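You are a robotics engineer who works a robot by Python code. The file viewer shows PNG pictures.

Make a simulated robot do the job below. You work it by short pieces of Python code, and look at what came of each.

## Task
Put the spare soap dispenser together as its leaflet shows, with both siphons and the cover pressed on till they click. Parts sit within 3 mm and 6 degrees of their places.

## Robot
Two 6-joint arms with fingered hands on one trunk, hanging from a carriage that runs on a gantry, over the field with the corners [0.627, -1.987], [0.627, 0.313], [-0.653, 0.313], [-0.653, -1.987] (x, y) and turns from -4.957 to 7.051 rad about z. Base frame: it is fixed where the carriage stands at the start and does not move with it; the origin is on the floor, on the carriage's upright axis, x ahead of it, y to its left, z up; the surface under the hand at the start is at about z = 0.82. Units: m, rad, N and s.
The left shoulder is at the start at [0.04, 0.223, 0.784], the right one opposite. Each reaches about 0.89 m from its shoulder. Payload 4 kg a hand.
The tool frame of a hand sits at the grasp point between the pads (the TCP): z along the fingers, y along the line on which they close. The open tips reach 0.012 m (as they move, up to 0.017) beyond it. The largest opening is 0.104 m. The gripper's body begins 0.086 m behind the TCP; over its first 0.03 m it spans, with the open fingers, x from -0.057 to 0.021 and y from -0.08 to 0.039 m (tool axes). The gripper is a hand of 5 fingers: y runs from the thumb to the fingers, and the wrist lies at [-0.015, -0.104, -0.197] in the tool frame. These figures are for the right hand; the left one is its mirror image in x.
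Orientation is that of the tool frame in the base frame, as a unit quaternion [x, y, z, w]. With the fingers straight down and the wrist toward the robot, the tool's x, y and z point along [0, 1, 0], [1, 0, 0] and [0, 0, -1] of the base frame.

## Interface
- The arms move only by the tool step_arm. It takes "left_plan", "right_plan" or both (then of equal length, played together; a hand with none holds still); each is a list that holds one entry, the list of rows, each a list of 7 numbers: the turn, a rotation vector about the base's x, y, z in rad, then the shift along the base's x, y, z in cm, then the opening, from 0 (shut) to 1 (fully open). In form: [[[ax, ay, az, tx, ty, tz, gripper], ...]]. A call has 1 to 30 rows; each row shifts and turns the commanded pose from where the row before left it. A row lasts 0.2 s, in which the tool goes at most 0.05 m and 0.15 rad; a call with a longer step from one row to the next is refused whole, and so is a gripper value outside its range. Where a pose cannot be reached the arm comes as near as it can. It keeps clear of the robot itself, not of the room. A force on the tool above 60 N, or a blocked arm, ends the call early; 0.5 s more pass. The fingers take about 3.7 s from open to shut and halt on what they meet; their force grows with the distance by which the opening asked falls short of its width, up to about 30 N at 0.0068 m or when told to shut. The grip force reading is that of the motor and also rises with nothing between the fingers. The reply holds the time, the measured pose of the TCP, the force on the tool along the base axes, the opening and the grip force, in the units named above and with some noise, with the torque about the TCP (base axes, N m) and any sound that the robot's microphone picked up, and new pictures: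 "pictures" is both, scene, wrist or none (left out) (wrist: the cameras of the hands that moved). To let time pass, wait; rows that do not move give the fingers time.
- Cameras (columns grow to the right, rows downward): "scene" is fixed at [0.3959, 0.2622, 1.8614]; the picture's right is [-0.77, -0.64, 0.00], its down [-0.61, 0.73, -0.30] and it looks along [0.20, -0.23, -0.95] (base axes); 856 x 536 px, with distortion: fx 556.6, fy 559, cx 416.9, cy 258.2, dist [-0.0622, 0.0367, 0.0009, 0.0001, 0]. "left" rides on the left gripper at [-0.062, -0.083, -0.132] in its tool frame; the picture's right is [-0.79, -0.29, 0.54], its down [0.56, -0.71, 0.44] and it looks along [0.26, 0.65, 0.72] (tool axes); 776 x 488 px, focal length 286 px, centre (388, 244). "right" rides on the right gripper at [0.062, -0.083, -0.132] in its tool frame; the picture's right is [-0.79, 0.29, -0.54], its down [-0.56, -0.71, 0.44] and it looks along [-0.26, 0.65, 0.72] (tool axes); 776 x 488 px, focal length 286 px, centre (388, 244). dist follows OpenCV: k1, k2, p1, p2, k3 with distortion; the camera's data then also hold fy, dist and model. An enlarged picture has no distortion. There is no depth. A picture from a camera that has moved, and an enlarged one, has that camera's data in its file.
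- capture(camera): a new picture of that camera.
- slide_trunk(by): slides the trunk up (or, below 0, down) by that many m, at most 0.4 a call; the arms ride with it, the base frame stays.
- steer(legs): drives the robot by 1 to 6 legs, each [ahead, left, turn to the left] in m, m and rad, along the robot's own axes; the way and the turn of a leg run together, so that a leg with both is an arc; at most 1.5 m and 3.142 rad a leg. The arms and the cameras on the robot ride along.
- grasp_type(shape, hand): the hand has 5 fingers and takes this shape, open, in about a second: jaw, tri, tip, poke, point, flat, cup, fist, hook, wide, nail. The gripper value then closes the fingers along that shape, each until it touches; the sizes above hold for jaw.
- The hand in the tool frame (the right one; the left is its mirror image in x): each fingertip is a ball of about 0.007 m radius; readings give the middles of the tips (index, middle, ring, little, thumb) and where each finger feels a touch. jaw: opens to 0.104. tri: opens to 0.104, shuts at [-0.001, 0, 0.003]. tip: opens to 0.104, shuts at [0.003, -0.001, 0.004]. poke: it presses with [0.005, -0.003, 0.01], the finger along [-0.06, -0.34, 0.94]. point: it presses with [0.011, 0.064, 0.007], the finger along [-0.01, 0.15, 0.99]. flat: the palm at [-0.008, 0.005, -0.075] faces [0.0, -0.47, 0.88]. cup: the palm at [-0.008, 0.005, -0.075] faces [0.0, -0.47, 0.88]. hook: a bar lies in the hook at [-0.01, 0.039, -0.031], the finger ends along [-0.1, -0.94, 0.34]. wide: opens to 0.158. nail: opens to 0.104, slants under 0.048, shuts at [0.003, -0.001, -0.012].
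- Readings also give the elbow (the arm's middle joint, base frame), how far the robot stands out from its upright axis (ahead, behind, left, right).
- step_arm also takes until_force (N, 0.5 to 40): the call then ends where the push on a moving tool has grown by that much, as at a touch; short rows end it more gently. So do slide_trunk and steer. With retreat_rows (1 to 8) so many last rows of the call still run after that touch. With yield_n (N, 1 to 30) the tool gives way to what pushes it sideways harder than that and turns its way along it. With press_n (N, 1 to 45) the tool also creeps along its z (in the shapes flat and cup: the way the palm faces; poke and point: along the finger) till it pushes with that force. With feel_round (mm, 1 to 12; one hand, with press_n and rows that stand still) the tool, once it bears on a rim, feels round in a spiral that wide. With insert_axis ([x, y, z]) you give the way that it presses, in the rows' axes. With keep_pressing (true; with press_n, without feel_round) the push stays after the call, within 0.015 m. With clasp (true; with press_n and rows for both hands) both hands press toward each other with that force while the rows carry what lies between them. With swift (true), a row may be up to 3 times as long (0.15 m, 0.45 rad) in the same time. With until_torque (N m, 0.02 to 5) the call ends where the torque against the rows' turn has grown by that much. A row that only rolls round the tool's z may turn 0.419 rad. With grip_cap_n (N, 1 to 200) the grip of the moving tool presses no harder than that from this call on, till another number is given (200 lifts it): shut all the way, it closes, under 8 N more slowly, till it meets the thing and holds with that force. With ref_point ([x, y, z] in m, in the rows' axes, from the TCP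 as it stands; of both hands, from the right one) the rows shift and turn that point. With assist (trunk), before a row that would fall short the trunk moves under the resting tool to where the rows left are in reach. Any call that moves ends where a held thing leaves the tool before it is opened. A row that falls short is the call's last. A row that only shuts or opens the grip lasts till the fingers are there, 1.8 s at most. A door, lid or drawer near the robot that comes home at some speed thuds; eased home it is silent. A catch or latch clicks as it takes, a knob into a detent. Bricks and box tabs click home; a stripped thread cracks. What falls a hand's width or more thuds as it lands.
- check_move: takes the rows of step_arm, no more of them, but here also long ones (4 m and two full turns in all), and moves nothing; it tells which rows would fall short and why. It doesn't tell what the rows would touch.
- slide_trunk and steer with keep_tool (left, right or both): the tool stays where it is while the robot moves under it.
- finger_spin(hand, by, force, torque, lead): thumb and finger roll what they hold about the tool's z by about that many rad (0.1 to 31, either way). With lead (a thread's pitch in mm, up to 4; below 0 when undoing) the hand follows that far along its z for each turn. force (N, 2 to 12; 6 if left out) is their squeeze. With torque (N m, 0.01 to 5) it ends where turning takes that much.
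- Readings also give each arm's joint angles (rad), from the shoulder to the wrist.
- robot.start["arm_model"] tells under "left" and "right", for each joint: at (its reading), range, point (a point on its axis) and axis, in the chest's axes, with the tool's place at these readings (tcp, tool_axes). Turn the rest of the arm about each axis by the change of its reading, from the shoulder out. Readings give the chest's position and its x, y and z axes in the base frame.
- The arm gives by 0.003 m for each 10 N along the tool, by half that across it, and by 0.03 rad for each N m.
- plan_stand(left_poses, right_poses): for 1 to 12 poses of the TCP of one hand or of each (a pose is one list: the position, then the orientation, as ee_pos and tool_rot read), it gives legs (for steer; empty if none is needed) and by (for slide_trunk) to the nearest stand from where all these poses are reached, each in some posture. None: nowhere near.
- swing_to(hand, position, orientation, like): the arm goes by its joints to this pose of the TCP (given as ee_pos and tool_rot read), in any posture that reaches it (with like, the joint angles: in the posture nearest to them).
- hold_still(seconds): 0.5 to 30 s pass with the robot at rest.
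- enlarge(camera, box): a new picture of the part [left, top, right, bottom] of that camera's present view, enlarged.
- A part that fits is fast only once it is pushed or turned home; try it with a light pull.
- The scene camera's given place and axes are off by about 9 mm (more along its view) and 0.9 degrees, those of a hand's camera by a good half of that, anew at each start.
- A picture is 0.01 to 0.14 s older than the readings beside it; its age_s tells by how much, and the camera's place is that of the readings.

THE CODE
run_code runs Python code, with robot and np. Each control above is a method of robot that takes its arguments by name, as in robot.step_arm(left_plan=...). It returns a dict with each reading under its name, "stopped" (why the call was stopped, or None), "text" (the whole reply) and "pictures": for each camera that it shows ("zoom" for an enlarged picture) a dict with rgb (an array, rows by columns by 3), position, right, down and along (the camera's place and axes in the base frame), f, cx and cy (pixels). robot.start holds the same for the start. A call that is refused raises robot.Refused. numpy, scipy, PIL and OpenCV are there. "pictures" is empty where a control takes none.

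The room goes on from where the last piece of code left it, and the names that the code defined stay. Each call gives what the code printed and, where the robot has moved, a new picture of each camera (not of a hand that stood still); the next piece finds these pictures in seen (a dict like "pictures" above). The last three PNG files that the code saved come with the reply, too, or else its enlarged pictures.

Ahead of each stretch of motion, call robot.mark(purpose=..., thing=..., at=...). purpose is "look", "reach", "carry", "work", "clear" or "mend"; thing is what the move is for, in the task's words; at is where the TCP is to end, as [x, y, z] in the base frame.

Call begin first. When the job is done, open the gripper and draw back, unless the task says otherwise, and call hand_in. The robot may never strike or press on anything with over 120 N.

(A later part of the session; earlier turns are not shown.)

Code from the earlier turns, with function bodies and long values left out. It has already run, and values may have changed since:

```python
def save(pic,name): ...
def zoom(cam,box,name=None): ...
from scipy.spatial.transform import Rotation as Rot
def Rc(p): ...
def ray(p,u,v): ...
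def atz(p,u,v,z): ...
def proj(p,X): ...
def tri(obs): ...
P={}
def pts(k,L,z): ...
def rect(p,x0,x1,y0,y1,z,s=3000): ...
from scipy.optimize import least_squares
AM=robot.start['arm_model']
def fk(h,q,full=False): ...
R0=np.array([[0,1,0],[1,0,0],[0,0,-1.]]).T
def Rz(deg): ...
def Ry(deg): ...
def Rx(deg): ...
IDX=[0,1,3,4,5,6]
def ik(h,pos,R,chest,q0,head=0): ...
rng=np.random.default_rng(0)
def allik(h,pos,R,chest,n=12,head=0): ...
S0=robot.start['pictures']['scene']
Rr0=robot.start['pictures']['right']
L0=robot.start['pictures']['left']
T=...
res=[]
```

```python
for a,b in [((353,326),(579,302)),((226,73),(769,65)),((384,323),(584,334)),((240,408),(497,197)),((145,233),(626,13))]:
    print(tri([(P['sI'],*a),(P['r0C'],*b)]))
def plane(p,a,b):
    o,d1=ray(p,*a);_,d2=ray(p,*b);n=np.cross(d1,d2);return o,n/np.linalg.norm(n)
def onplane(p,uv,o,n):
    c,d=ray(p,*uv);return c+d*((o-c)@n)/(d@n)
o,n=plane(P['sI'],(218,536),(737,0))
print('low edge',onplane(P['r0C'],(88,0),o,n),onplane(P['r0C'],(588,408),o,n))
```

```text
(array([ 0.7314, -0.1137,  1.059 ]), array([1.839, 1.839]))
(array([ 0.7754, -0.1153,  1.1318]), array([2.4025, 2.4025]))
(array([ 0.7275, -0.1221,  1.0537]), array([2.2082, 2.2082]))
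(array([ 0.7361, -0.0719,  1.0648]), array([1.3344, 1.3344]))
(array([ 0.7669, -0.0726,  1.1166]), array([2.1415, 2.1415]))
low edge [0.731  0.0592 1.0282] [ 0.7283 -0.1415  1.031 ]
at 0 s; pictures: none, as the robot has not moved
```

```python
T={'longpick':([.687,-.01,.865],0),'longplace':([.477,.03,.862],0),'longup':([.477,.03,.95],0),'darkpick':([.612,.247,.86],0),'darkplace':([.505,.031,.86],-90),'blueplace':([.444,-.008,.86],-90),'blueup':([.444,-.008,.95],-90),'ysi':([.505,-.021,.86],-90),'ypick':([.543,.213,.85],-90),'panelpick':([.686,.2,.89],0),'panelplace':([.474,.155,.89],-90),'panelup':([.474,.155,.97],-90)}
res=[]
for hd in [0]:
  for x in [-.05,0,.05,.1]:
    for y in [-.1,-.15,-.2,-.25,-.3]:
      for cz in [1.1,1.185,1.25,1.35,1.45]:
        ms=[];w=[]
        for k,(p,yaw) in T.items():
            q,e,m=ik('left',p,Rz(yaw)@R0,np.array([x,y,cz]),[.8,0,0,1.,0,-1.3,0],hd)
            if e>1e-3: q,e,m=ik('left',p,Rz(yaw)@R0,np.array([x,y,cz]),[.8,0,0,1.,0,1.3,0],hd)
            ms.append(m if e<1e-3 else -1);w.append(abs(q[5]))
            if e>1e-3: break
        res.append((min(ms),hd,x,y,cz,min(w)))
res.sort(reverse=True);print(np.array(res[:40]))
ch=np.array([0,-.2,1.185])
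for k,(p,y) in T.items():
    for q in allik('left',p,Rz(y)@R0,ch,10): print('  ',k,q.round(2),'elbow',(fk('left',q,True)[2][3]+ch).round(2))
```

```text
[[ 0.1865  0.      0.1    -0.2     1.45    0.7636]
 [ 0.1713  0.      0.1    -0.3     1.35    0.9217]
 [ 0.1601  0.      0.05   -0.2     1.35    1.0199]
 [ 0.1593  0.      0.1    -0.25    1.35    0.9682]
 [ 0.0971  0.      0.05   -0.25    1.35    0.9852]
 [ 0.0773  0.      0.05   -0.3     1.25    1.1566]
 [ 0.0568  0.      0.05   -0.15    1.45    0.6148]
 [ 0.0205  0.      0.     -0.15    1.35    0.8679]
 [ 0.016   0.     -0.05   -0.15    1.25    1.0186]
 [ 0.0158  0.      0.05   -0.2     1.25    1.2787]
 [ 0.0151  0.      0.1    -0.2     1.25    1.2416]
 [ 0.0136  0.      0.     -0.25    1.25    1.1933]
 [ 0.0132  0.      0.05   -0.25    1.25    1.2115]
 [ 0.0074  0.      0.05   -0.3     1.185   1.2836]
 [ 0.004   0.      0.     -0.2     1.25    1.2062]
 [ 0.0014  0.      0.1    -0.15    1.45    0.7322]
 [ 0.      0.      0.1    -0.2     1.35    1.0282]
 [-1.      0.      0.1    -0.1     1.45    0.6915]
 [-1.      0.      0.1    -0.1     1.35    1.0123]
 [-1.      0.      0.1    -0.1     1.25    1.3168]
 [-1.      0.      0.1    -0.1     1.185   1.5046]
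 [-1.      0.      0.1    -0.1     1.1     1.727 ]
 [-1.      0.      0.1    -0.15    1.35    1.0593]
 [-1.      0.      0.1    -0.15    1.25    1.3405]
 [-1.      0.      0.1    -0.15    1.185   1.5101]
 [-1.      0.      0.1    -0.15    1.1     1.7277]
 [-1.      0.      0.1    -0.2     1.185   0.6982]
 [-1.      0.      0.1    -0.2     1.1     1.7797]
 [-1.      0.      0.1    -0.25    1.45    0.7438]
 [-1.      0.      0.1    -0.25    1.25    1.4158]
 [-1.      0.      0.1    -0.25    1.185   0.777 ]
 [-1.      0.      0.1    -0.25    1.1     0.7832]
 [-1.      0.      0.1    -0.3     1.45    0.7191]
 [-1.      0.      0.1    -0.3     1.25    0.9613]
 [-1.      0.      0.1    -0.3     1.185   1.0158]
 [-1.      0.      0.1    -0.3     1.1     1.0092]
 [-1.      0.      0.05   -0.1     1.45    0.5657]
 [-1.      0.      0.05   -0.1     1.35    0.948 ]
 [-1.      0.      0.05   -0.1     1.25    1.2309]
 [-1.      0.      0.05   -0.1     1.185   1.4043]]
   longpick [ 0.73 -0.18  0.    1.28 -0.18 -1.37  0.05] elbow [ 0.29 -0.04  0.95]
   longplace [ 0.22 -0.21  0.    2.16 -0.19 -1.73 -0.12] elbow [ 0.14 -0.05  0.86]
   longup [ 0.44  0.44  0.    2.18 -2.68  1.92 -2.88] elbow [0.2  0.17 0.92]
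   longup [ 0.44 -0.22  0.    2.23 -0.24 -2.01 -0.15] elbow [ 0.21 -0.05  0.89]
   darkpick [ 0.56  0.7   0.    1.26 -2.4   1.25  2.93] elbow [0.21 0.24 0.98]
   darkpick [ 0.54  0.47  0.    1.51  0.47 -1.41 -0.03] elbow [0.22 0.18 0.94]
   darkplace [ 0.56  0.38  0.    1.38 -2.1   1.92  1.75] elbow [0.24 0.15 0.93]
   blueplace [ 0.4   0.36  0.    1.67 -2.07  1.94  1.91] elbow [0.19 0.14 0.9 ]
   ysi [ 0.56  0.26  0.    1.43 -2.2   1.93  1.81] elbow [0.24 0.11 0.92]
   ypick [ 0.81  0.62  0.    0.76 -2.11  1.9   1.26] elbow [0.26 0.22 1.01]
   panelpick [ 0.8   0.28  0.    1.23  0.28 -1.4  -0.09] elbow [0.3  0.12 0.98]
   panelplace [ 0.49  0.65  0.    1.75  1.43 -1.99 -1.07] elbow [0.2  0.23 0.96]
   panelplace [ 0.53  0.69  0.    1.32 -1.83  1.94  1.65] elbow [0.2  0.24 0.97]
   panelup [-0.76  2.3   0.    1.57 -0.04  0.99  1.06] elbow [0.22 0.28 1.33]
at 0 s; pictures: none, as the robot has not moved
```

```python
import time
t0=time.time()
OBS=(np.array([.56,-.25,.97]),Rz(50)@R0)
seed={k:np.array([.5,.2,0,1.2,0 if y==0 else 1.2,-1.3,0 if y==0 else -1.]) for k,(p,y) in T.items()}
def score(v,pr=False):
    x,y,cz,hd=v;ms=[]
    for k,(p,yaw) in T.items():
        q,e,m=ik('left',p,Rz(yaw)@R0,np.array([x,y,cz]),seed[k],hd)
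        m=min(m,(q[3]-.2)/2)
        ms.append(m if e<1e-3 else -e*10)
        if pr: print(k,q.round(2),round(e,4),round(m,2))
    q,e,m=ik('right',*OBS,np.array([x,y,cz]),[.5,0,0,1.2,-.8,-1.3,.5],hd)
    if pr: print('obs',q.round(2),e,m)
    ms.append(m+.12 if e<1e-3 else -e*10)
    return min(ms)
from scipy.optimize import minimize
s=minimize(lambda v:-score(v),[.07,-.15,1.42,-.15],method='Nelder-Mead',options=dict(maxfev=90,initial_simplex=np.array([.07,-.15,1.42,-.15])+np.vstack([np.zeros(4),np.diag([.03,.05,.04,-.12])])))
print(s.x,s.fun,time.time()-t0);score(s.x,True)
```

```text
[-0.0038 -0.0924  1.4546 -0.2538] -0.19329407570634774 17.088422060012817
longpick [ 0.6  -0.06  0.    0.59 -0.4  -0.59  0.54] 0.0 0.19
longplace [-0.13 -0.15  0.    1.58 -0.36 -0.83  0.34] 0.0 0.25
longup [-0.13 -0.21  0.    1.88 -0.34 -1.11  0.21] 0.0 0.2
darkpick [ 0.17  0.38  0.    1.15  0.3  -0.71  0.14] 0.0 0.48
darkplace [ 0.23  0.18  0.    1.32  0.81 -1.43 -1.42] 0.0 0.56
blueplace [ 0.06  0.07  0.    1.55  0.69 -1.45 -1.35] 0.0 0.47
blueup [ 0.04  0.09  0.    1.85  0.71 -1.66 -1.16] 0.0 0.34
ysi [ 0.26  0.06  0.    1.3   0.69 -1.41 -1.39] 0.0 0.46
ypick [ 0.45  0.48  0.    0.77  1.1  -1.41 -1.81] 0.0 0.29
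panelpick [ 0.44  0.29  0.    0.92  0.2  -0.74  0.11] 0.0 0.36
panelplace [ 0.04  0.51  0.    1.51  1.14 -1.43 -1.4 ] 0.0 0.58
panelup [-0.01  0.65  0.    1.76  1.26 -1.47 -1.18] 0.0 0.54
obs [ 0.55 -0.33  0.    1.11  0.26 -1.33 -1.02] 1.5809447973650996e-10 0.0734285251602495
at 0 s; pictures: none, as the robot has not moved
```

```python
st=robot.start
qL=np.array(st['left_joint angles']);qR=np.array(st['right_joint angles'])
pL=np.array(st['left_ee_pos'])+[0,0,.265];pR=np.array(st['right_ee_pos'])
for z in np.linspace(.785,1.45,8):
    qR,e,m=ik('right',pR,R0,np.array([0,0,z]),qR);print('R',round(z,2),qR.round(2),round(e,4))
for s_ in np.linspace(0,1,4):
    qL,e,m=ik('left',pL,R0,np.array([0,-.1*s_,1.05]),qL,-.22*s_);print('L steer',qL.round(2),round(e,4))
for z in np.linspace(1.05,1.45,6):
    qL,e,m=ik('left',pL,R0,np.array([0,-.1,z]),qL,-.22);print('L',round(z,2),qL.round(2),round(e,4))
CH=np.array([0,-.1,1.45]);Rh=Rz(np.degrees(-.22))
for tgt in [[.5,.2,1.0]]:
  for qT in allik('left',tgt,R0,CH,20,-.22):
    print(qT.round(2))
    for s_ in np.linspace(0,1,7):
        p,r,js=fk('left',qL+(qT-qL)*s_,True);print('   ',(Rh@p+CH).round(2),(Rh@r[:,2]).round(2),'elbow',(Rh@js[3]+CH).round(2))
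```

```text
R 0.78 [ 2.03 -0.22  0.    0.62 -0.04 -2.01  0.2 ] 0.0003
R 0.88 [ 1.74 -0.26  0.    0.9  -0.15 -2.01  0.16] 0.0354
R 0.98 [ 1.37 -0.34  0.    1.33 -0.33 -2.01  0.07] 0.0354
R 1.07 [ 1.11 -0.38  0.    1.55 -0.38 -2.01  0.  ] 0.0082
R 1.16 [ 0.89 -0.4   0.    1.65 -0.41 -1.88 -0.03] 0.0
R 1.26 [ 0.68 -0.4   0.    1.66 -0.4  -1.68 -0.03] 0.0
R 1.36 [ 0.51 -0.38  0.    1.59 -0.38 -1.46 -0.01] 0.0
R 1.45 [ 0.41 -0.33  0.    1.43 -0.35 -1.2   0.05] 0.0
L steer [-0.39  2.54  0.    1.19 -0.39  0.87  2.86] 0.0
L steer [-0.31  2.38  0.    1.14 -0.56  0.95  2.88] 0.0
L steer [-0.21  2.24  0.    1.08 -0.72  1.05  2.87] 0.0
L steer [-0.08  2.1   0.    0.99 -0.89  1.17  2.83] 0.0
L 1.05 [-0.08  2.1   0.    0.99 -0.89  1.17  2.83] 0.0
L 1.13 [ 0.02  1.92  0.    1.15 -1.14  1.1   2.94] 0.0
L 1.21 [ 0.14  1.69  0.    1.23 -1.42  1.11  3.  ] 0.0026
L 1.29 [ 0.07  1.57  0.    1.24 -1.52  1.02  3.  ] 0.011
L 1.37 [-0.17  1.55  0.    1.25 -1.44  0.78  2.98] 0.0079
L 1.45 [-0.09  1.33  0.    1.21 -1.65  0.76  2.94] 0.0
[-0.21  0.94  0.    1.87 -2.56  0.97 -2.57]
    [0.59 0.42 1.12] [ 0. -0. -1.] elbow [0.18 0.43 1.36]
    [0.58 0.42 1.08] [ 0.21  0.51 -0.83] elbow [0.18 0.42 1.34]
    [0.59 0.39 1.07] [ 0.7   0.49 -0.52] elbow [0.17 0.42 1.32]
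    [0.6  0.33 1.06] [ 0.93 -0.04 -0.37] elbow [0.16 0.41 1.3 ]
    [0.58 0.26 1.04] [ 0.65 -0.55 -0.52] elbow [0.16 0.4  1.28]
    [0.53 0.21 1.02] [ 0.18 -0.52 -0.84] elbow [0.15 0.39 1.26]
    [0.5 0.2 1. ] [-0. -0. -1.] elbow [0.14 0.38 1.25]
[-0.22  0.5   0.    2.03  0.21 -1.18  0.47]
    [0.59 0.42 1.12] [ 0. -0. -1.] elbow [0.18 0.43 1.36]
    [0.64 0.33 1.14] [ 0.34 -0.15 -0.93] elbow [0.17 0.42 1.32]
    [0.66 0.28 1.18] [ 0.61 -0.18 -0.77] elbow [0.16 0.4  1.28]
    [0.67 0.29 1.18] [ 0.72 -0.07 -0.69] elbow [0.14 0.38 1.24]
    [0.64 0.3  1.14] [ 0.63  0.06 -0.77] elbow [0.13 0.35 1.2 ]
    [0.58 0.27 1.06] [ 0.36  0.08 -0.93] elbow [0.11 0.31 1.17]
    [0.5 0.2 1. ] [ 0. -0. -1.] elbow [0.09 0.28 1.15]
at 0 s; pictures: none, as the robot has not moved
```

```python
CAM={'left':(np.array([-.062,-.083,-.132]),None),'right':(np.array([.062,-.083,-.132]),None)}
for h,p in [('left',L0),('right',Rr0)]:
    Rt=Rot.from_quat(st[h+'_tool_rot']).as_matrix()
    CAM[h]=(Rt.T@(p['position']-st[h+'_ee_pos']),Rt.T@Rc(p));print(h,CAM[h][0],CAM[h][1].T)
def vcam(h,pos,R):
    r=R@CAM[h][1];return dict(position=np.array(pos)+R@CAM[h][0],right=r[:,0],down=r[:,1],along=r[:,2],f=285.9,cx=388,cy=244)
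BC=np.array([[.534,-.08,.866],[.409,-.078,.866],[.537,.141,.866],[.41,.1425,.866],[.474,.155,.95],[.687,-.01,.87],[.612,.247,.86]])
for pos,R in [([.56,-.25,1.0],Rz(45)@Ry(-25)@R0),([.58,-.26,1.0],Rz(30)@Ry(-25)@R0),([.58,-.26,1.0],Rz(25)@Ry(-25)@R0)]:
    c=vcam('right',pos,R);print(c['position'],proj(c,BC).round().tolist())
    qR=np.array(st['right_joint angles'])
    for z in np.linspace(.785,1.45,6):
        qR,e,m=ik('right',pos,R,np.array([0,-.1,z]),qR,-.22);print('   R',round(z,2),qR.round(2),round(e,4))
qL=np.array(st['left_joint angles'])
for z in np.linspace(.785,1.3,7):
    qL,e,m=ik('left',st['left_ee_pos'],R0,np.array([0,0,z]),qL,0);print('L',round(z,2),qL.round(2),round(e,4))
```

```text
left [-0.0615 -0.0825 -0.1326] [[-0.7894 -0.2887  0.5418]
 [ 0.5574 -0.7068  0.4355]
 [ 0.2573  0.6458  0.7189]]
right [ 0.0613 -0.0823 -0.1311] [[-0.7882  0.2894 -0.5431]
 [-0.5586 -0.7067  0.4341]
 [-0.2583  0.6456  0.7186]]
[ 0.4247 -0.2986  1.0841] [[189.0, 246.0], [-56.0, 229.0], [153.0, 123.0], [-17.0, 65.0], [99.0, 20.0], [298.0, 217.0], [197.0, 111.0]]
   R 0.78 [ 1.64 -0.18  0.    1.37  0.79 -1.96 -0.1 ] 0.0
   R 0.92 [ 1.26 -0.24  0.    1.72  0.69 -2.   -0.17] 0.0
   R 1.05 [ 0.92 -0.3   0.    1.89  0.59 -1.92 -0.37] 0.0
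   R 1.18 [ 0.62 -0.31  0.    1.9   0.55 -1.74 -0.59] 0.0
   R 1.32 [ 0.41 -0.26  0.    1.77  0.6  -1.48 -0.81] 0.0
   R 1.45 [ 0.33 -0.2   0.    1.48  0.72 -1.2  -1.06] 0.0
[ 0.4368 -0.2719  1.0841] [[91.0, 248.0], [-395.0, 290.0], [-10.0, 76.0], [-416.0, -25.0], [-175.0, -102.0], [231.0, 191.0], [60.0, 56.0]]
   R 0.78 [ 1.63 -0.25  0.    1.38  0.47 -1.93 -0.05] 0.0
   R 0.92 [ 1.25 -0.34  0.    1.71  0.34 -1.95 -0.17] 0.0
   R 1.05 [ 0.9  -0.4   0.    1.88  0.25 -1.84 -0.36] 0.0022
   R 1.18 [ 0.6  -0.4   0.    1.9   0.27 -1.61 -0.53] 0.004
   R 1.32 [ 0.37 -0.36  0.    1.78  0.34 -1.32 -0.7 ] 0.0
   R 1.45 [ 0.28 -0.27  0.    1.5   0.51 -0.99 -0.88] 0.0
[ 0.4363 -0.2594  1.0841] [[63.0, 256.0], [-542.0, 343.0], [-79.0, 62.0], [-665.0, -67.0], [-325.0, -161.0], [210.0, 185.0], [2.0, 36.0]]
   R 0.78 [ 1.63 -0.29  0.    1.39  0.35 -1.94 -0.03] 0.0
   R 0.92 [ 1.25 -0.39  0.    1.72  0.2  -1.94 -0.17] 0.0
   R 1.05 [ 0.9  -0.4   0.    1.88  0.2  -1.82 -0.32] 0.0147
   R 1.18 [ 0.59 -0.4   0.    1.9   0.22 -1.58 -0.49] 0.0164
   R 1.32 [ 0.35 -0.4   0.    1.79  0.25 -1.27 -0.66] 0.0028
   R 1.45 [ 0.25 -0.31  0.    1.52  0.41 -0.93 -0.82] 0.0
L 0.78 [-0.39  2.54  0.    1.19 -0.39  0.87  2.86] 0.0
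L 0.87 [-0.43  2.45  0.    1.36 -0.51  0.66  2.93] 0.0
L 0.96 [-0.54  2.39  0.    1.46 -0.59  0.47  2.97] 0.0
L 1.04 [-0.7   2.36  0.    1.5  -0.59  0.28  2.95] 0.0
L 1.13 [-0.91  2.36  0.    1.54 -0.24  0.04  2.6 ] 0.0
L 1.21 [-1.11  2.45  0.    1.48 -0.54 -0.12  3.  ] 0.0262
L 1.3 [-1.15  2.42  0.    1.52 -0.58 -0.19  3.  ] 0.0757
at 0 s; pictures: none, as the robot has not moved
```

```python
out=[]
for yaw in [50,60,70]:
  for pit in [-15,-25,-35]:
    for rol in [0,15,30]:
      R=Rz(yaw)@Ry(pit)@Rx(rol)@R0
      pos=np.array([.49,-.27,1.08])-R@CAM['right'][0]
      uv=proj(vcam('right',pos,R),BC[:5])
      if uv.min()<25: continue
      qR=np.array(st['right_joint angles']);es=[]
      for z in np.linspace(.785,1.45,6):
        qR,e,m=ik('right',pos,R,np.array([0,-.1,z]),qR,-.22);es.append(round(e,3))
      print(yaw,pit,rol,pos,es,round(m,2),uv.round().astype(int).tolist())
```

```text
50 -15 15 [ 0.5842 -0.1971  0.9636] [np.float64(0.0), np.float64(0.0), np.float64(0.0), np.float64(0.0), np.float64(0.0), np.float64(0.0)] 0.17 [[247, 271], [36, 283], [227, 151], [96, 131], [165, 65]]
50 -15 30 [ 0.5555 -0.1725  0.962 ] [np.float64(0.0), np.float64(0.0), np.float64(0.0), np.float64(0.0), np.float64(0.0), np.float64(0.0)] 0.2 [[314, 309], [151, 342], [282, 202], [182, 208], [226, 142]]
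50 -25 30 [ 0.5676 -0.1581  0.9841] [np.float64(0.0), np.float64(0.0), np.float64(0.0), np.float64(0.0), np.float64(0.0), np.float64(0.0)] 0.22 [[293, 360], [105, 398], [269, 247], [163, 250], [217, 187]]
50 -35 30 [ 0.5769 -0.147   1.0091] [np.float64(0.0), np.float64(0.0), np.float64(0.0), np.float64(0.0), np.float64(0.0), np.float64(0.0)] 0.24 [[265, 420], [37, 469], [250, 293], [136, 294], [203, 230]]
60 -15 15 [ 0.5701 -0.1818  0.9636] [np.float64(0.0), np.float64(0.005), np.float64(0.0), np.float64(0.0), np.float64(0.0), np.float64(0.0)] 0.16 [[286, 277], [111, 267], [282, 164], [177, 140], [240, 87]]
60 -15 30 [ 0.5376 -0.1626  0.962 ] [np.float64(0.0), np.float64(0.013), np.float64(0.012), np.float64(0.0), np.float64(0.0), np.float64(0.007)] 0.18 [[350, 309], [204, 321], [331, 204], [242, 202], [286, 144]]
60 -25 15 [ 0.5793 -0.1659  0.9856] [np.float64(0.0), np.float64(0.0), np.float64(0.0), np.float64(0.0), np.float64(0.0), np.float64(0.0)] 0.19 [[258, 327], [58, 321], [260, 210], [152, 187], [222, 138]]
60 -25 30 [ 0.547  -0.1464  0.9841] [np.float64(0.0), np.float64(0.0), np.float64(0.0), np.float64(0.0), np.float64(0.0), np.float64(0.008)] 0.2 [[331, 361], [170, 373], [318, 250], [227, 246], [277, 191]]
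60 -35 30 [ 0.5543 -0.1337  1.0091] [np.float64(0.0), np.float64(0.0), np.float64(0.0), np.float64(0.0), np.float64(0.0), np.float64(0.009)] 0.21 [[308, 422], [121, 436], [302, 296], [206, 290], [265, 236]]
70 -15 0 [ 0.5864 -0.1844  0.9746] [np.float64(0.0), np.float64(0.0), np.float64(0.0), np.float64(0.0), np.float64(0.0), np.float64(0.0)] 0.13 [[258, 250], [75, 190], [285, 137], [184, 82], [264, 49]]
70 -15 15 [ 0.5535 -0.1693  0.9636] [np.float64(0.0), np.float64(0.02), np.float64(0.019), np.float64(0.0), np.float64(0.0), np.float64(0.0)] 0.15 [[321, 287], [171, 260], [330, 179], [242, 152], [301, 107]]
70 -15 30 [ 0.5182 -0.1559  0.962 ] [np.float64(0.006), np.float64(0.036), np.float64(0.039), np.float64(0.015), np.float64(0.0), np.float64(0.015)] 0.16 [[384, 314], [250, 307], [376, 208], [295, 200], [340, 149]]
70 -25 15 [ 0.5599 -0.1519  0.9856] [np.float64(0.0), np.float64(0.0), np.float64(0.0), np.float64(0.0), np.float64(0.0), np.float64(0.0)] 0.18 [[296, 337], [131, 311], [309, 225], [219, 198], [282, 157]]
70 -25 30 [ 0.5246 -0.1384  0.9841] [np.float64(0.0), np.float64(0.0), np.float64(0.0), np.float64(0.0), np.float64(0.0), np.float64(0.016)] 0.17 [[368, 367], [223, 358], [363, 256], [282, 246], [330, 198]]
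70 -35 15 [ 0.5648 -0.1385  1.0105] [np.float64(0.0), np.float64(0.0), np.float64(0.0), np.float64(0.0), np.float64(0.0), np.float64(0.0)] 0.2 [[265, 394], [74, 372], [285, 271], [191, 245], [261, 204]]
70 -35 30 [ 0.5296 -0.1246  1.0091] [np.float64(0.0), np.float64(0.0), np.float64(0.0), np.float64(0.0), np.float64(0.0), np.float64(0.017)] 0.19 [[348, 429], [185, 418], [348, 304], [264, 291], [317, 244]]
at 0 s; pictures: none, as the robot has not moved
```

```python
OBS=(np.array([.58,-.24,.965]),Rz(50)@Ry(-15)@Rx(15)@R0)
for pos,yaw in [([.55,.40,1.0],-25),([.53,.38,1.0],-25),([.55,.40,1.0],25)]:
    qL=np.array(st['left_joint angles']);print(pos,yaw)
    for z in np.linspace(.785,1.45,8):
        qL,e,m=ik('left',pos,Rz(yaw)@R0,np.array([-.01,-.1,z]),qL,-.22);print('  L',round(z,2),qL.round(2),round(e,4))
    for tgt in [[.52,.2,.99]]:
        qT,e,m=ik('left',tgt,R0,CH,[-.2,.5,0,2,.2,-1.2,.4],-.22)
        for s_ in np.linspace(0,1,7):
            p,r,js=fk('left',qL+(qT-qL)*s_,True);print('      ',(Rh@p+CH).round(2),(Rh@r[:,2]).round(2))
```

```text
[0.55, 0.4, 1.0] -25
  L 0.78 [-0.52  2.35  0.    0.13 -0.2   1.82  2.19] 0.0041
  L 0.88 [-0.1   2.16  0.    0.85 -0.58  1.41  2.35] 0.0
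  L 0.98 [ 0.07  1.93  0.    1.1  -0.89  1.28  2.46] 0.0
  L 1.07 [ 0.4   1.55  0.    1.2  -1.39  1.4   2.57] 0.0044
  L 1.16 [ 0.11  1.53  0.    1.19 -1.27  1.18  2.47] 0.0233
  L 1.26 [-0.2   1.51  0.    1.2  -1.1   0.89  2.34] 0.0201
  L 1.36 [-0.24  1.33  0.    1.2  -1.19  0.77  2.26] 0.0
  L 1.45 [-0.02  1.03  0.    0.98 -1.44  0.84  2.1 ] 0.0
       [0.56 0.4  1.  ] [ 0.  0. -1.]
       [0.63 0.34 1.04] [ 0.39 -0.05 -0.92]
       [0.67 0.32 1.09] [ 0.62 -0.01 -0.78]
       [0.67 0.32 1.1 ] [ 0.67  0.09 -0.74]
       [0.64 0.31 1.08] [ 0.55  0.16 -0.82]
       [0.59 0.27 1.03] [ 0.31  0.11 -0.95]
       [0.52 0.2  0.99] [-0. -0. -1.]
[0.53, 0.38, 1.0] -25
  L 0.78 [-0.22  2.33  0.    0.56 -0.39  1.64  2.31] 0.0
  L 0.88 [ 0.04  2.13  0.    1.01 -0.7   1.39  2.46] 0.0
  L 0.98 [ 0.25  1.85  0.    1.23 -1.06  1.34  2.6 ] 0.0
  L 1.07 [ 0.42  1.55  0.    1.27 -1.41  1.44  2.64] 0.0196
  L 1.16 [ 0.12  1.53  0.    1.25 -1.31  1.2   2.55] 0.0399
  L 1.26 [-0.2   1.51  0.    1.26 -1.15  0.9   2.42] 0.0373
  L 1.36 [-0.51  1.48  0.    1.32 -0.93  0.57  2.21] 0.0093
  L 1.45 [-0.17  1.08  0.    1.13 -1.39  0.74  2.19] 0.0
       [0.54 0.38 1.  ] [ 0. -0. -1.]
       [0.61 0.32 1.04] [ 0.37 -0.07 -0.93]
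       [0.64 0.3  1.09] [ 0.6  -0.04 -0.8 ]
       [0.65 0.31 1.1 ] [ 0.65  0.07 -0.76]
       [0.63 0.31 1.07] [ 0.53  0.14 -0.84]
       [0.58 0.27 1.03] [ 0.29  0.1  -0.95]
       [0.52 0.2  0.99] [-0. -0. -1.]
[0.55, 0.4, 1.0] 25
  L 0.78 [-0.35  2.46  0.    0.38 -0.71  1.56  3.  ] 0.0304
  L 0.88 [-0.26  2.31  0.    0.66 -0.79  1.39  3.  ] 0.0691
  L 0.98 [-0.23  2.15  0.    0.85 -0.87  1.23  3.  ] 0.0955
  L 1.07 [-0.28  1.99  0.    0.96 -0.93  1.07  3.  ] 0.1109
  L 1.16 [-0.44  1.88  0.    1.04 -0.92  0.84  3.  ] 0.1138
  L 1.26 [-0.7   1.83  0.    1.14 -0.8   0.5   3.  ] 0.1001
  L 1.36 [-1.02  1.87  0.    1.28 -0.61  0.07  3.  ] 0.0656
  L 1.45 [-1.15  1.89  0.    1.58  0.03 -0.4   2.44] 0.0157
       [0.55 0.4  1.01] [-0. -0. -1.]
       [0.53 0.44 1.03] [ 0.05  0.08 -1.  ]
       [0.51 0.45 1.02] [ 0.06  0.13 -0.99]
       [0.49 0.43 1.  ] [ 0.04  0.14 -0.99]
       [0.49 0.38 0.98] [ 0.    0.12 -0.99]
       [0.5  0.3  0.98] [-0.01  0.06 -1.  ]
       [0.52 0.2  0.99] [-0. -0. -1.]
at 0 s; pictures: none, as the robot has not moved
```

```python
from scipy.spatial.transform import Slerp
last=dict(st);GR={'left':1.,'right':1.}
CMD={h:(np.array(st[h+'_ee_pos']),R0.copy()) for h in ['left','right']}
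def pose(h,r=None):
    r=r or last;return np.array(r[h+'_ee_pos']),Rot.from_quat(r[h+'_tool_rot']).as_matrix()
def eul(R): return Rot.from_matrix(R@R0.T).as_euler('zyx',degrees=True)
def rep(r,hs=('left',)):
    global last
    last=r
    print('t',r['time_s'],'stopped',r['stopped'],[l for l in r['text'].split('\n') if 'sound' in l.lower() or 'click' in l.lower()])
    for h in hs:
        p,R=pose(h,r);print(' ',h,p,'eul',eul(R).round(2),'F',r[h+'_force'],'T',r[h+'_torque'],'w',r[h+'_grip_width'],'ff',r[h+'_finger_force'],'| cmd',CMD[h][0])
    return r
def rows_from(h,poses,grips):
    p,R=CMD[h];rows=[]
    for (p2,R2),g in zip(poses,grips):
        rows.append([*Rot.from_matrix(R2@R.T).as_rotvec(),*((np.array(p2)-p)*100),float(g)]);p,R=np.array(p2),R2
    return [[float(x) for x in r] for r in rows]
def mkpath(h,wps,v=.04,w=.13,smooth=True):
    p,R=CMD[h];ps=[p];Rs=[R];ts=[0]
    for p2,R2 in wps:
        p2=np.array(p2,float);R2=Rs[-1] if R2 is None else R2
        ts.append(ts[-1]+max(np.linalg.norm(p2-ps[-1])/v,Rot.from_matrix(R2@Rs[-1].T).magnitude()/w,1e-3));ps.append(p2);Rs.append(R2)
    out=[]
    for i in range(1,len(ps)):
        n=int(np.ceil(ts[i]-ts[i-1]-1e-6));sl=Slerp([0,1],Rot.from_matrix(np.array([Rs[i-1],Rs[i]])))
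        for k in range(1,n+1): out.append((ps[i-1]+(ps[i]-ps[i-1])*k/n,sl(k/n).as_matrix()))
    return out
def go(h,wps,g=None,v=.04,w=.13,hold=0,check=True,**kw):
    if g is not None: GR[h]=g
    poses=mkpath(h,wps,v,w) if wps else []
    poses+= [poses[-1] if poses else CMD[h]]*hold
    rows=rows_from(h,poses,[GR[h]]*len(poses))
    r=robot.step_arm(**{h+'_plan':[rows]},**kw)
    CMD[h]=poses[-1]
    return rep(r,(h,))
def chk(h,wps,v=.04,w=.13):
    poses=mkpath(h,wps,v,w);print(robot.check_move(**{h+'_plan':[rows_from(h,poses,[GR[h]]*len(poses))]})['text'])
Rpre=Rz(np.degrees(.22));ppre=Rpre@(OBS[0]-[-.011,-.099,0])
print(ppre);chk('right',[(ppre,Rpre@OBS[1])])
qL=np.array(st['left_joint angles'])
for z in np.linspace(.785,1.05,4): qL,e,m=ik('left',st['left_ee_pos'],R0,np.array([0,0,z]),qL,0)
C1=np.array([0,0,1.45]);qT,e,m=ik('left',[.46,.33,1.0],Rpre@R0,C1,[-.2,.5,0,2,.2,-1.2,.4],0);print(qL,qT,e)
for s_ in np.linspace(0,1,7):
    p,r,js=fk('left',qL+(qT-qL)*s_,True);print('      ',(p+C1).round(2),(r[:,2]).round(2),(js[3]+C1).round(2),(js[5]+C1).round(2))
```

```text
[ 0.6075 -0.0086  0.965 ]
right hand would fall short: row 1, 2, 3, 5 (row 1: joint 5 at its end (1 is at the shoulder); short by 0.007 m and 0.052 rad; another posture of the arm reaches the last pose; with assist the robot looks for a place from which the rows are in reach)
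right fingertips at the last pose, as now bent (base frame): [[0.623, 0.046, 0.979], [0.642, 0.039, 0.974], [0.661, 0.03, 0.972], [0.682, 0.011, 0.982], [0.581, -0.059, 0.947]]
[-0.7192  2.3639  0.      1.4986 -0.5864  0.2622  2.9452] [-0.0452  0.1482  0.      1.9724 -0.0165 -1.3     0.274 ] 9.32404370815003e-13
       [0.59 0.42 1.25] [ 0. -0. -1.] [0.22 0.46 1.61] [0.49 0.44 1.45]
       [0.59 0.5  1.26] [ 0.31 -0.01 -0.95] [0.15 0.54 1.55] [0.43 0.51 1.41]
       [0.56 0.56 1.24] [ 0.51  0.1  -0.86] [0.08 0.57 1.45] [0.37 0.54 1.36]
       [0.53 0.59 1.19] [ 0.52  0.25 -0.82] [0.03 0.55 1.34] [0.34 0.53 1.29]
       [0.49 0.57 1.11] [ 0.37  0.3  -0.88] [0.01 0.49 1.23] [0.33 0.48 1.23]
       [0.47 0.48 1.03] [ 0.17  0.19 -0.97] [0.02 0.39 1.15] [0.33 0.41 1.2 ]
       [0.46 0.33 1.  ] [ 0.  0. -1.] [0.05 0.27 1.11] [0.35 0.32 1.2 ]
at 0 s; pictures: scene
```

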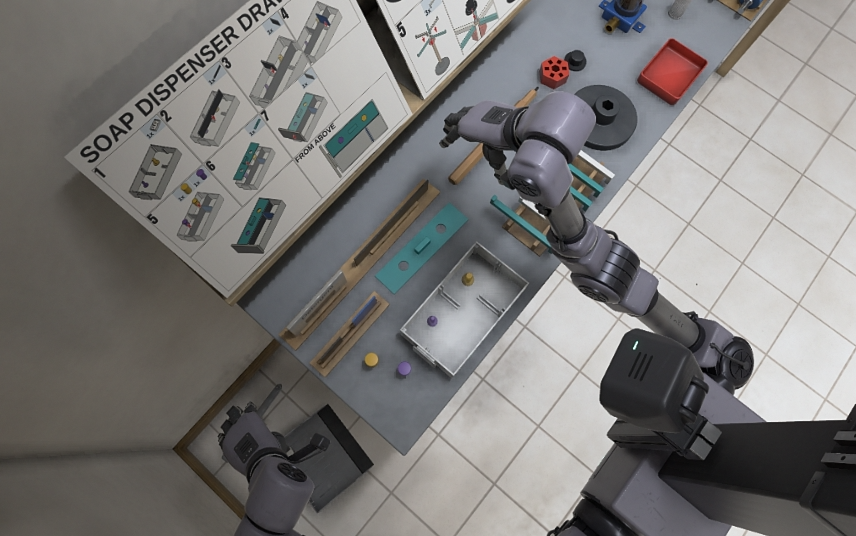

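```python
P['r0full']=Rr0
robot.mark(purpose='reach',thing='long divider',at=[.687,-.01,.865])
r=rep(robot.slide_trunk(by=.265,keep_tool='left'),('left','right'));print(r['text'])
CMD['right']=(pose('right')[0],R0.copy())
chk('right',[(CMD['right'][0]+[0,.0,-.04],Rz(5)@Ry(-5)@R0),(ppre+[0,0,.14],Rpre@OBS[1])])
q,e,m=ik('right',ppre+[0,0,.14],Rpre@OBS[1],np.array(r['chest position']),r['right_joint angles']);print(q,e,fk('right',q,True)[2]+r['chest position'])
for z in np.linspace(1.05,1.45,5):
    q,e,m=ik('right',ppre+[0,0,.14],Rpre@OBS[1],np.array([0,0,z]),q);print(q,e)
```

```text
t 4.5 stopped None []
  left [0.592  0.4249 0.8502] eul [ 0.   -0.08  0.08] F [0.0, 0.3, 0.2] T [-0.01, -0.01, 0.02] w 0.1035 ff 0.1 | cmd [0.5932 0.4249 0.8513]
  right [ 0.6083 -0.1339  1.2896] eul [ 0.   -0.08  0.08] F [-0.4, 0.2, -0.4] T [0.03, -0.02, 0.02] w 0.1035 ff 0.1 | cmd [ 0.6086 -0.1348  1.0258]
time_s: 4.5
left_ee_pos: [0.592, 0.4249, 0.8502]
left_tool_rot: [0.707, 0.707, 0.001, 0.0]
left_force: [0.0, 0.3, 0.2]
left_torque: [-0.01, -0.01, 0.02]
left_grip_width: 0.1035
left_finger_force: 0.1
left_shape: jaw
left_fingertips: [[-0.011, 0.0581, 0.0021], [0.0099, 0.059, 0.004], [0.0311, 0.0595, -0.0003], [0.0553, 0.0547, -0.0189], [0.0003, -0.059, 0.0015]]
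left_joint angles: [-0.716, 2.363, 0.0, 1.501, -0.595, 0.265, 2.951]
left_elbow: [0.2246, 0.4683, 1.2121]
right_ee_pos: [0.6083, -0.1339, 1.2896]
right_tool_rot: [0.707, 0.707, 0.001, 0.0]
right_force: [-0.4, 0.2, -0.4]
right_torque: [0.03, -0.02, 0.02]
right_grip_width: 0.1035
right_finger_force: 0.1
right_shape: jaw
right_fingertips: [[0.0109, 0.0584, 0.0032], [-0.0098, 0.0592, 0.0046], [-0.031, 0.0591, 0.0004], [-0.0544, 0.0546, -0.0178], [0.0008, -0.0585, 0.0017]]
right_joint angles: [2.03, -0.222, 0.0, 0.621, -0.045, -2.009, 0.199]
right_elbow: [0.3261, -0.1471, 1.225]
trunk travel left (down, up): [-0.302, 0.498]
robot x, y, heading: [0.0019, -0.0021, -0.003]
stands out: [0.684, 0.094, 0.556, 0.289]
chest position: [-0.0004, -0.0005, 1.0482]
chest axes: [[1.0, 0.0, -0.0001], [0.0, 1.0, 0.0], [0.0001, 0.0, 1.0]]
right hand would fall short: row 1, 2, 3, 4, 5, 6, 7, 8, 9, 10 (row 1: joint 5 at its end (1 is at the shoulder); short by 0.039 m and 0.122 rad; another posture of the arm reaches the last pose; with assist the robot looks for a place from which the rows are in reach)
right fingertips at the last pose, as now bent (base frame): [[0.623, 0.045, 1.121], [0.642, 0.038, 1.115], [0.661, 0.029, 1.113], [0.682, 0.01, 1.123], [0.581, -0.06, 1.088]]
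[ 1.4059 -0.1741  0.      1.2532  0.9204 -1.9815 -0.1816] 1.0099766092767129e-10 [[ 0.0396 -0.1528  1.0482]
 [ 0.0396 -0.2235  1.0482]
 [ 0.1399 -0.2056  1.0315]
 [ 0.3789 -0.1638  1.0224]
 [ 0.4507 -0.1535  1.0961]
 [ 0.597  -0.1713  1.2582]
 [ 0.6067 -0.1279  1.2258]]
[ 1.3999 -0.1738  0.      1.2603  0.9206 -1.9831 -0.1812] 6.34923907505939e-07
[ 1.1549 -0.1989  0.      1.42    0.849  -1.9614 -0.2758] 1.1122217836693065e-11
[ 0.9519 -0.2134  0.      1.4678  0.7788 -1.8862 -0.4216] 4.007420853076354e-12
[ 0.7951 -0.2116  0.      1.4179  0.734  -1.7609 -0.5904] 1.3006240390510482e-11
[ 0.6987 -0.1942  0.      1.265   0.7273 -1.5915 -0.7733] 7.156490550474886e-10
at 4 s; pictures: scene, right
```

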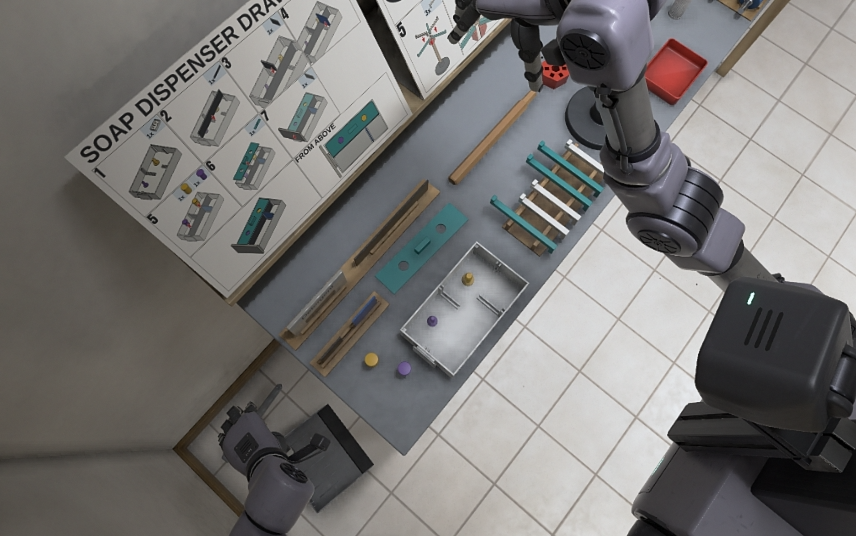

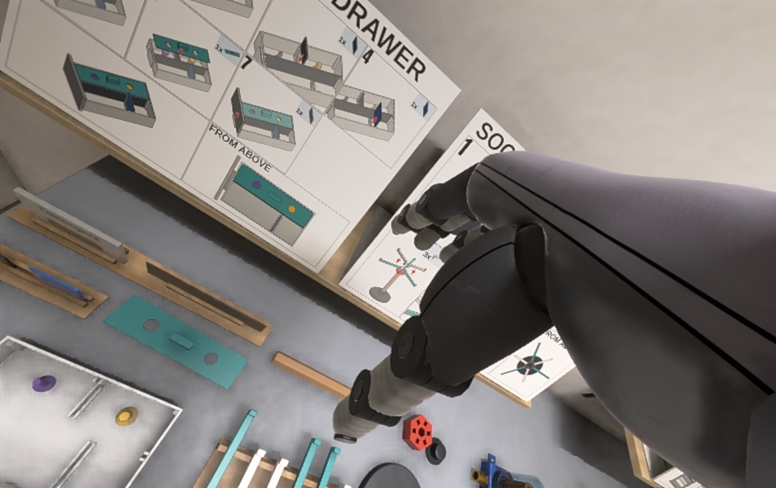

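```python
P['r1A']=zoom('right',[0,325,240,488],'a.png');P['r1B']=zoom('right',[0,170,300,400],'b.png');P['r1C']=zoom('right',[20,0,460,280],'c.png')
for k in ['r1A','r1B','r1C','r0A','r0B','r0C']: print(k,P[k]['position'],P[k]['along'],P[k]['right'])
def jpath(h,pos,R,n,qT=None):
    ch=np.array(last['chest position']);Rh=np.array(last['chest axes']).T;hd=np.arctan2(Rh[1,0],Rh[0,0])
    q0,e0,_=ik(h,*CMD[h],ch,last[h+'_joint angles'],hd);q1,e1,_=ik(h,pos,R,ch,q0 if qT is None else qT,hd);print(q0,q1,e0,e1)
    out=[]
    for s_ in np.linspace(0,1,n+1)[1:-1]:
        p,r=fk(h,q0+(q1-q0)*s_);out.append((Rh@p+ch,Rh@r))
    return out+[(np.array(pos),R)]
wp=jpath('right',ppre+[0,0,.13],Rpre@OBS[1],10)
print(np.array([w[0] for w in wp]));chk('right',wp,.048,.148)
```

```text
r1A [ 0.5244 -0.0743  1.4217] [ 0.6478 -0.2566 -0.7173] [ 0.2888 -0.7886  0.5428]
r1B [ 0.5244 -0.0743  1.4217] [ 0.6478 -0.2566 -0.7173] [ 0.2888 -0.7886  0.5428]
r1C [ 0.5244 -0.0743  1.4217] [ 0.6478 -0.2566 -0.7173] [ 0.2888 -0.7886  0.5428]
r0A [ 0.5261 -0.0737  1.1569] [ 0.6466 -0.2573 -0.7181] [ 0.2886 -0.789   0.5424]
r0B [ 0.5261 -0.0737  1.1569] [ 0.6466 -0.2573 -0.7181] [ 0.2886 -0.789   0.5424]
r0C [ 0.5261 -0.0737  1.1569] [ 0.6466 -0.2573 -0.7181] [ 0.2886 -0.789   0.5424]
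[ 2.0328 -0.2231  0.      0.6137 -0.0446 -2.005   0.2008] [ 1.3791 -0.1769  0.      1.2755  0.914  -1.9819 -0.1875] 1.3995956688131503e-10 3.8061141334389905e-10
[[ 0.6195 -0.1192  1.267 ]
 [ 0.628  -0.1046  1.245 ]
 [ 0.634  -0.0903  1.2236]
 [ 0.6375 -0.0764  1.2028]
 [ 0.6384 -0.0631  1.1828]
 [ 0.6369 -0.0505  1.1636]
 [ 0.633  -0.0386  1.1451]
 [ 0.6268 -0.0277  1.1275]
 [ 0.6183 -0.0176  1.1108]
 [ 0.6075 -0.0086  1.095 ]]
every row is in reach
right fingertips at the last pose, as now bent (base frame): [[0.623, 0.045, 1.111], [0.642, 0.038, 1.105], [0.661, 0.029, 1.104], [0.683, 0.01, 1.113], [0.581, -0.06, 1.079]]
at 4 s; pictures: scene, a.png, b.png, c.png
```

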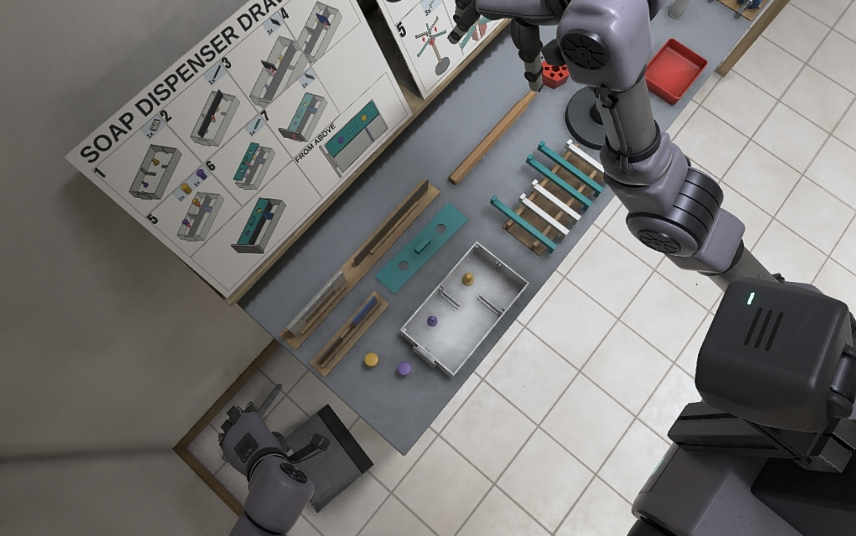

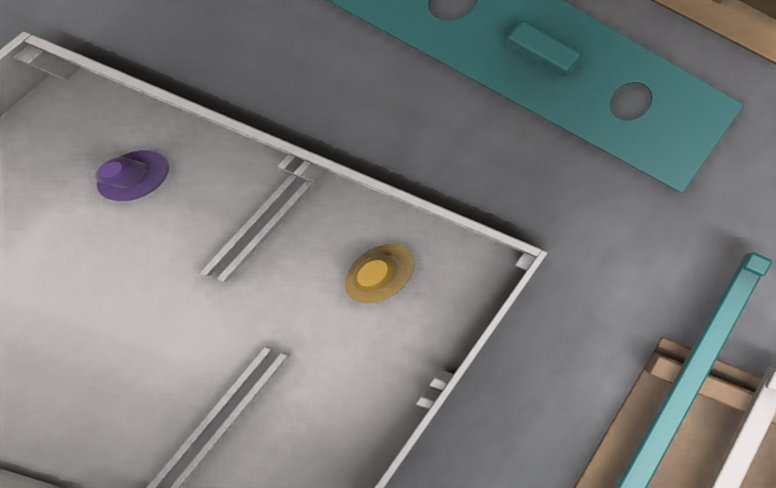

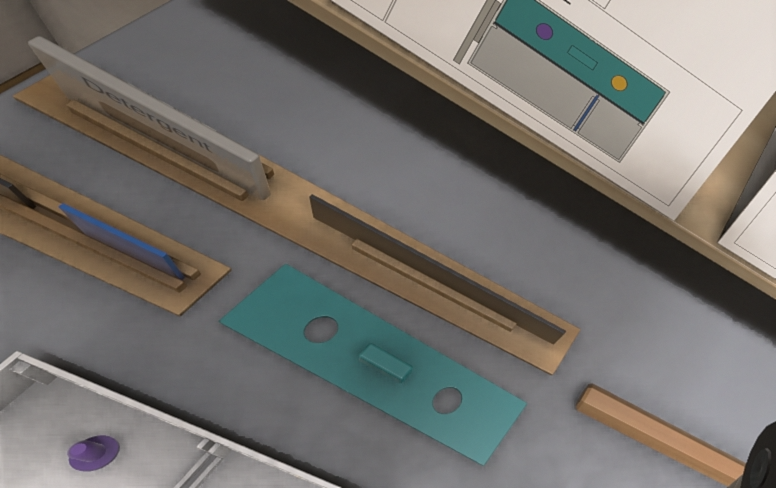

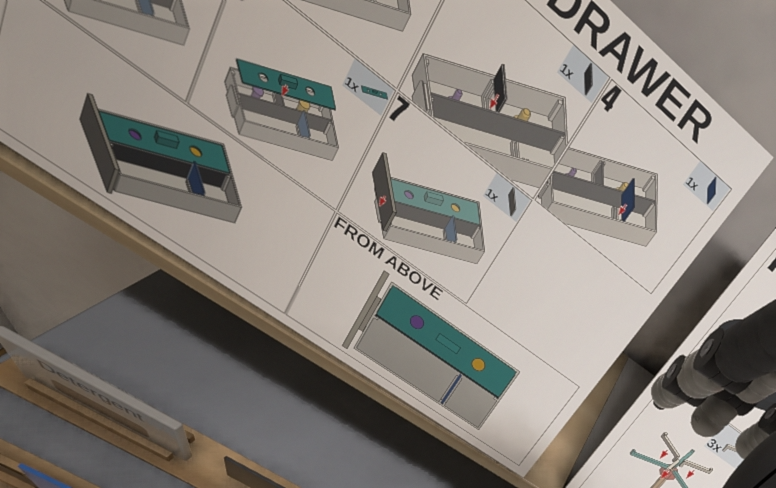

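```python
ST={}
def tiles(cam,box,zf=4):
    W,H=(856,536) if cam=='scene' else (776,488);w,h=W/zf,H/zf
    x0,y0,x1,y1=max(box[0],0),max(box[1],0),min(box[2],W),min(box[3],H)
    nx=max(1,int(np.ceil((x1-x0-w)/(w*.85)))+1);ny=max(1,int(np.ceil((y1-y0-h)/(h*.85)))+1);out=[]
    for x in (np.linspace(x0,x1-w,nx) if nx>1 else [np.clip((x0+x1-w)/2,0,W-w)]):
        for y in (np.linspace(y0,y1-h,ny) if ny>1 else [np.clip((y0+y1-h)/2,0,H-h)]):
            out.append(zoom(cam,[int(x),int(y),int(x)+int(w),int(y)+int(h)]))
    return out
ST['s']=dict(cam='scene',pics=tiles('scene',[270,170,540,390],6))
ST['r0']=dict(cam='right',pics=[P['r0A'],P['r0B']]);ST['l0']=dict(cam='left',pics=[P['l0A']])
ST['r1']=dict(cam='right',pics=tiles('right',[0,175,290,488],5))
ST['l1']=dict(cam='left',pics=tiles('left',[480,0,776,200],4))
robot.mark(purpose='look',thing='dispenser body',at=OBS[0].tolist())
r=go('right',wp,v=.048,w=.148)
robot.mark(purpose='reach',thing='long divider',at=[.687,-.01,.865])
r=rep(robot.slide_trunk(by=.4,keep_tool='right'),('left','right'));print(r['text'])
save(P['r1A'],'a.png')
```

```text
t 7.0 stopped None []
  right [ 0.6081 -0.0108  1.0952] eul [63.38  6.36 19.98] F [0.1, 0.1, 0.0] T [-0.02, 0.05, -0.01] w 0.1035 ff 0.1 | cmd [ 0.6075 -0.0086  1.095 ]
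t 13.4 stopped None []
  left [0.5923 0.4243 1.2511] eul [ 0.   -0.08  0.08] F [0.1, 0.6, 0.4] T [-0.01, 0.0, -0.01] w 0.1035 ff 0.0 | cmd [0.5932 0.4249 0.8513]
  right [ 0.6082 -0.0107  1.0949] eul [63.23  6.55 20.04] F [0.5, 0.2, 0.7] T [0.01, -0.04, -0.03] w 0.1035 ff 0.0 | cmd [ 0.6075 -0.0086  1.095 ]
time_s: 13.4
left_ee_pos: [0.5923, 0.4243, 1.2511]
left_tool_rot: [0.707, 0.707, 0.001, 0.0]
left_force: [0.1, 0.6, 0.4]
left_torque: [-0.01, 0.0, -0.01]
left_grip_width: 0.1035
left_finger_force: 0.0
left_shape: jaw
left_fingertips: [[-0.011, 0.0581, 0.0021], [0.0099, 0.059, 0.004], [0.0311, 0.0595, -0.0003], [0.0553, 0.0547, -0.0189], [0.0003, -0.059, 0.0015]]
left_joint angles: [-0.712, 2.363, 0.0, 1.501, -0.597, 0.267, 2.955]
left_elbow: [0.2271, 0.4672, 1.613]
right_ee_pos: [0.6082, -0.0107, 1.0949]
right_tool_rot: [0.218, 0.959, 0.156, -0.095]
right_force: [0.5, 0.2, 0.7]
right_torque: [0.01, -0.04, -0.03]
right_grip_width: 0.1035
right_finger_force: 0.0
right_shape: jaw
right_fingertips: [[0.0109, 0.0584, 0.0032], [-0.0098, 0.0592, 0.0046], [-0.031, 0.0591, 0.0004], [-0.0544, 0.0546, -0.0178], [0.0008, -0.0585, 0.0017]]
right_joint angles: [0.693, -0.188, 0.0, 1.253, 0.728, -1.578, -0.785]
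right_elbow: [0.2814, -0.1553, 1.2068]
trunk travel left (down, up): [-0.702, 0.098]
robot x, y, heading: [0.0019, -0.0021, -0.003]
stands out: [0.693, 0.094, 0.556, 0.288]
chest position: [0.0013, 0.0008, 1.4472]
chest axes: [[1.0, 0.0, 0.0], [0.0, 1.0, 0.0], [0.0, 0.0, 1.0]]
at 13 s; pictures: scene, right, left, a.png
```

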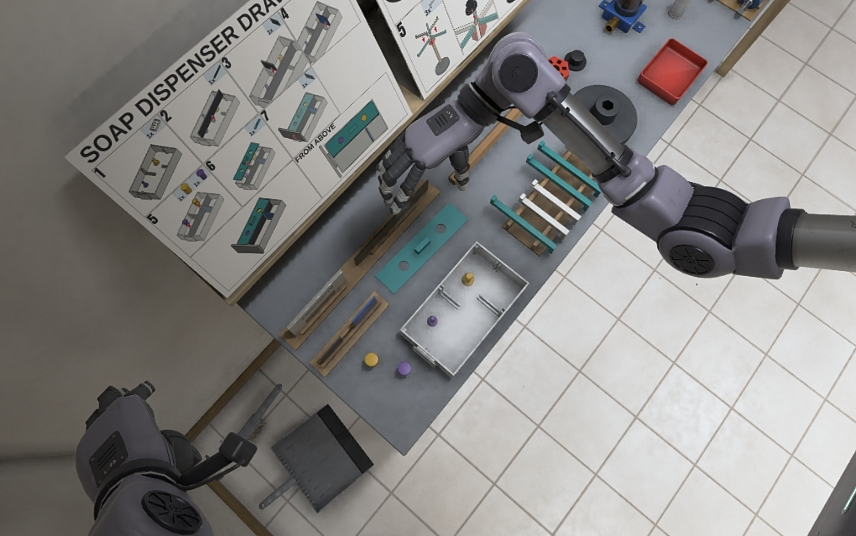

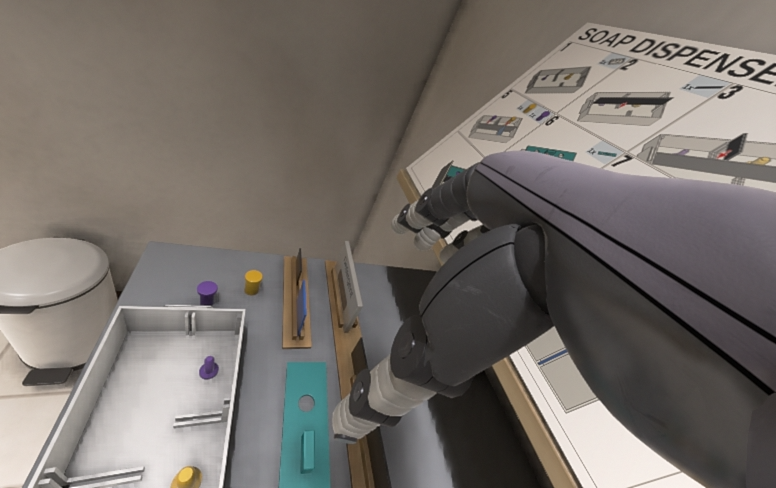

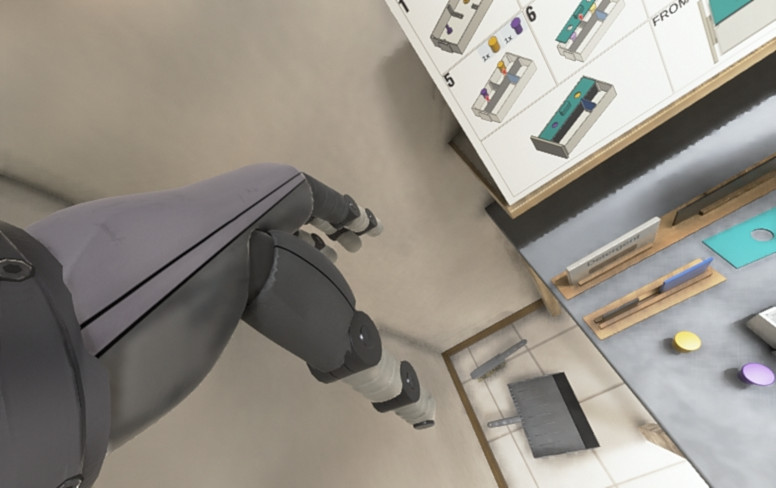

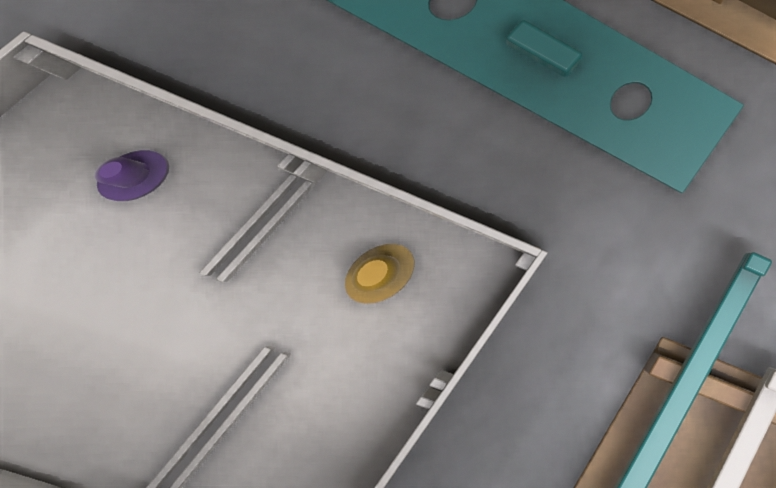

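```python
ST['r2']=dict(cam='right',pics=tiles('right',[20,235,380,488],5),hand=pose('right'))
ST['l2']=dict(cam='left',pics=tiles('left',[545,160,776,400],5),hand=pose('left'))
P['r2A']=zoom('right',[150,260,280,342],'a.png');P['r2B']=zoom('right',[230,235,400,350],'b.png');P['r2C']=zoom('right',[20,340,260,488],'c.png')
```

```text
at 13 s; pictures: a.png, b.png, c.png
```

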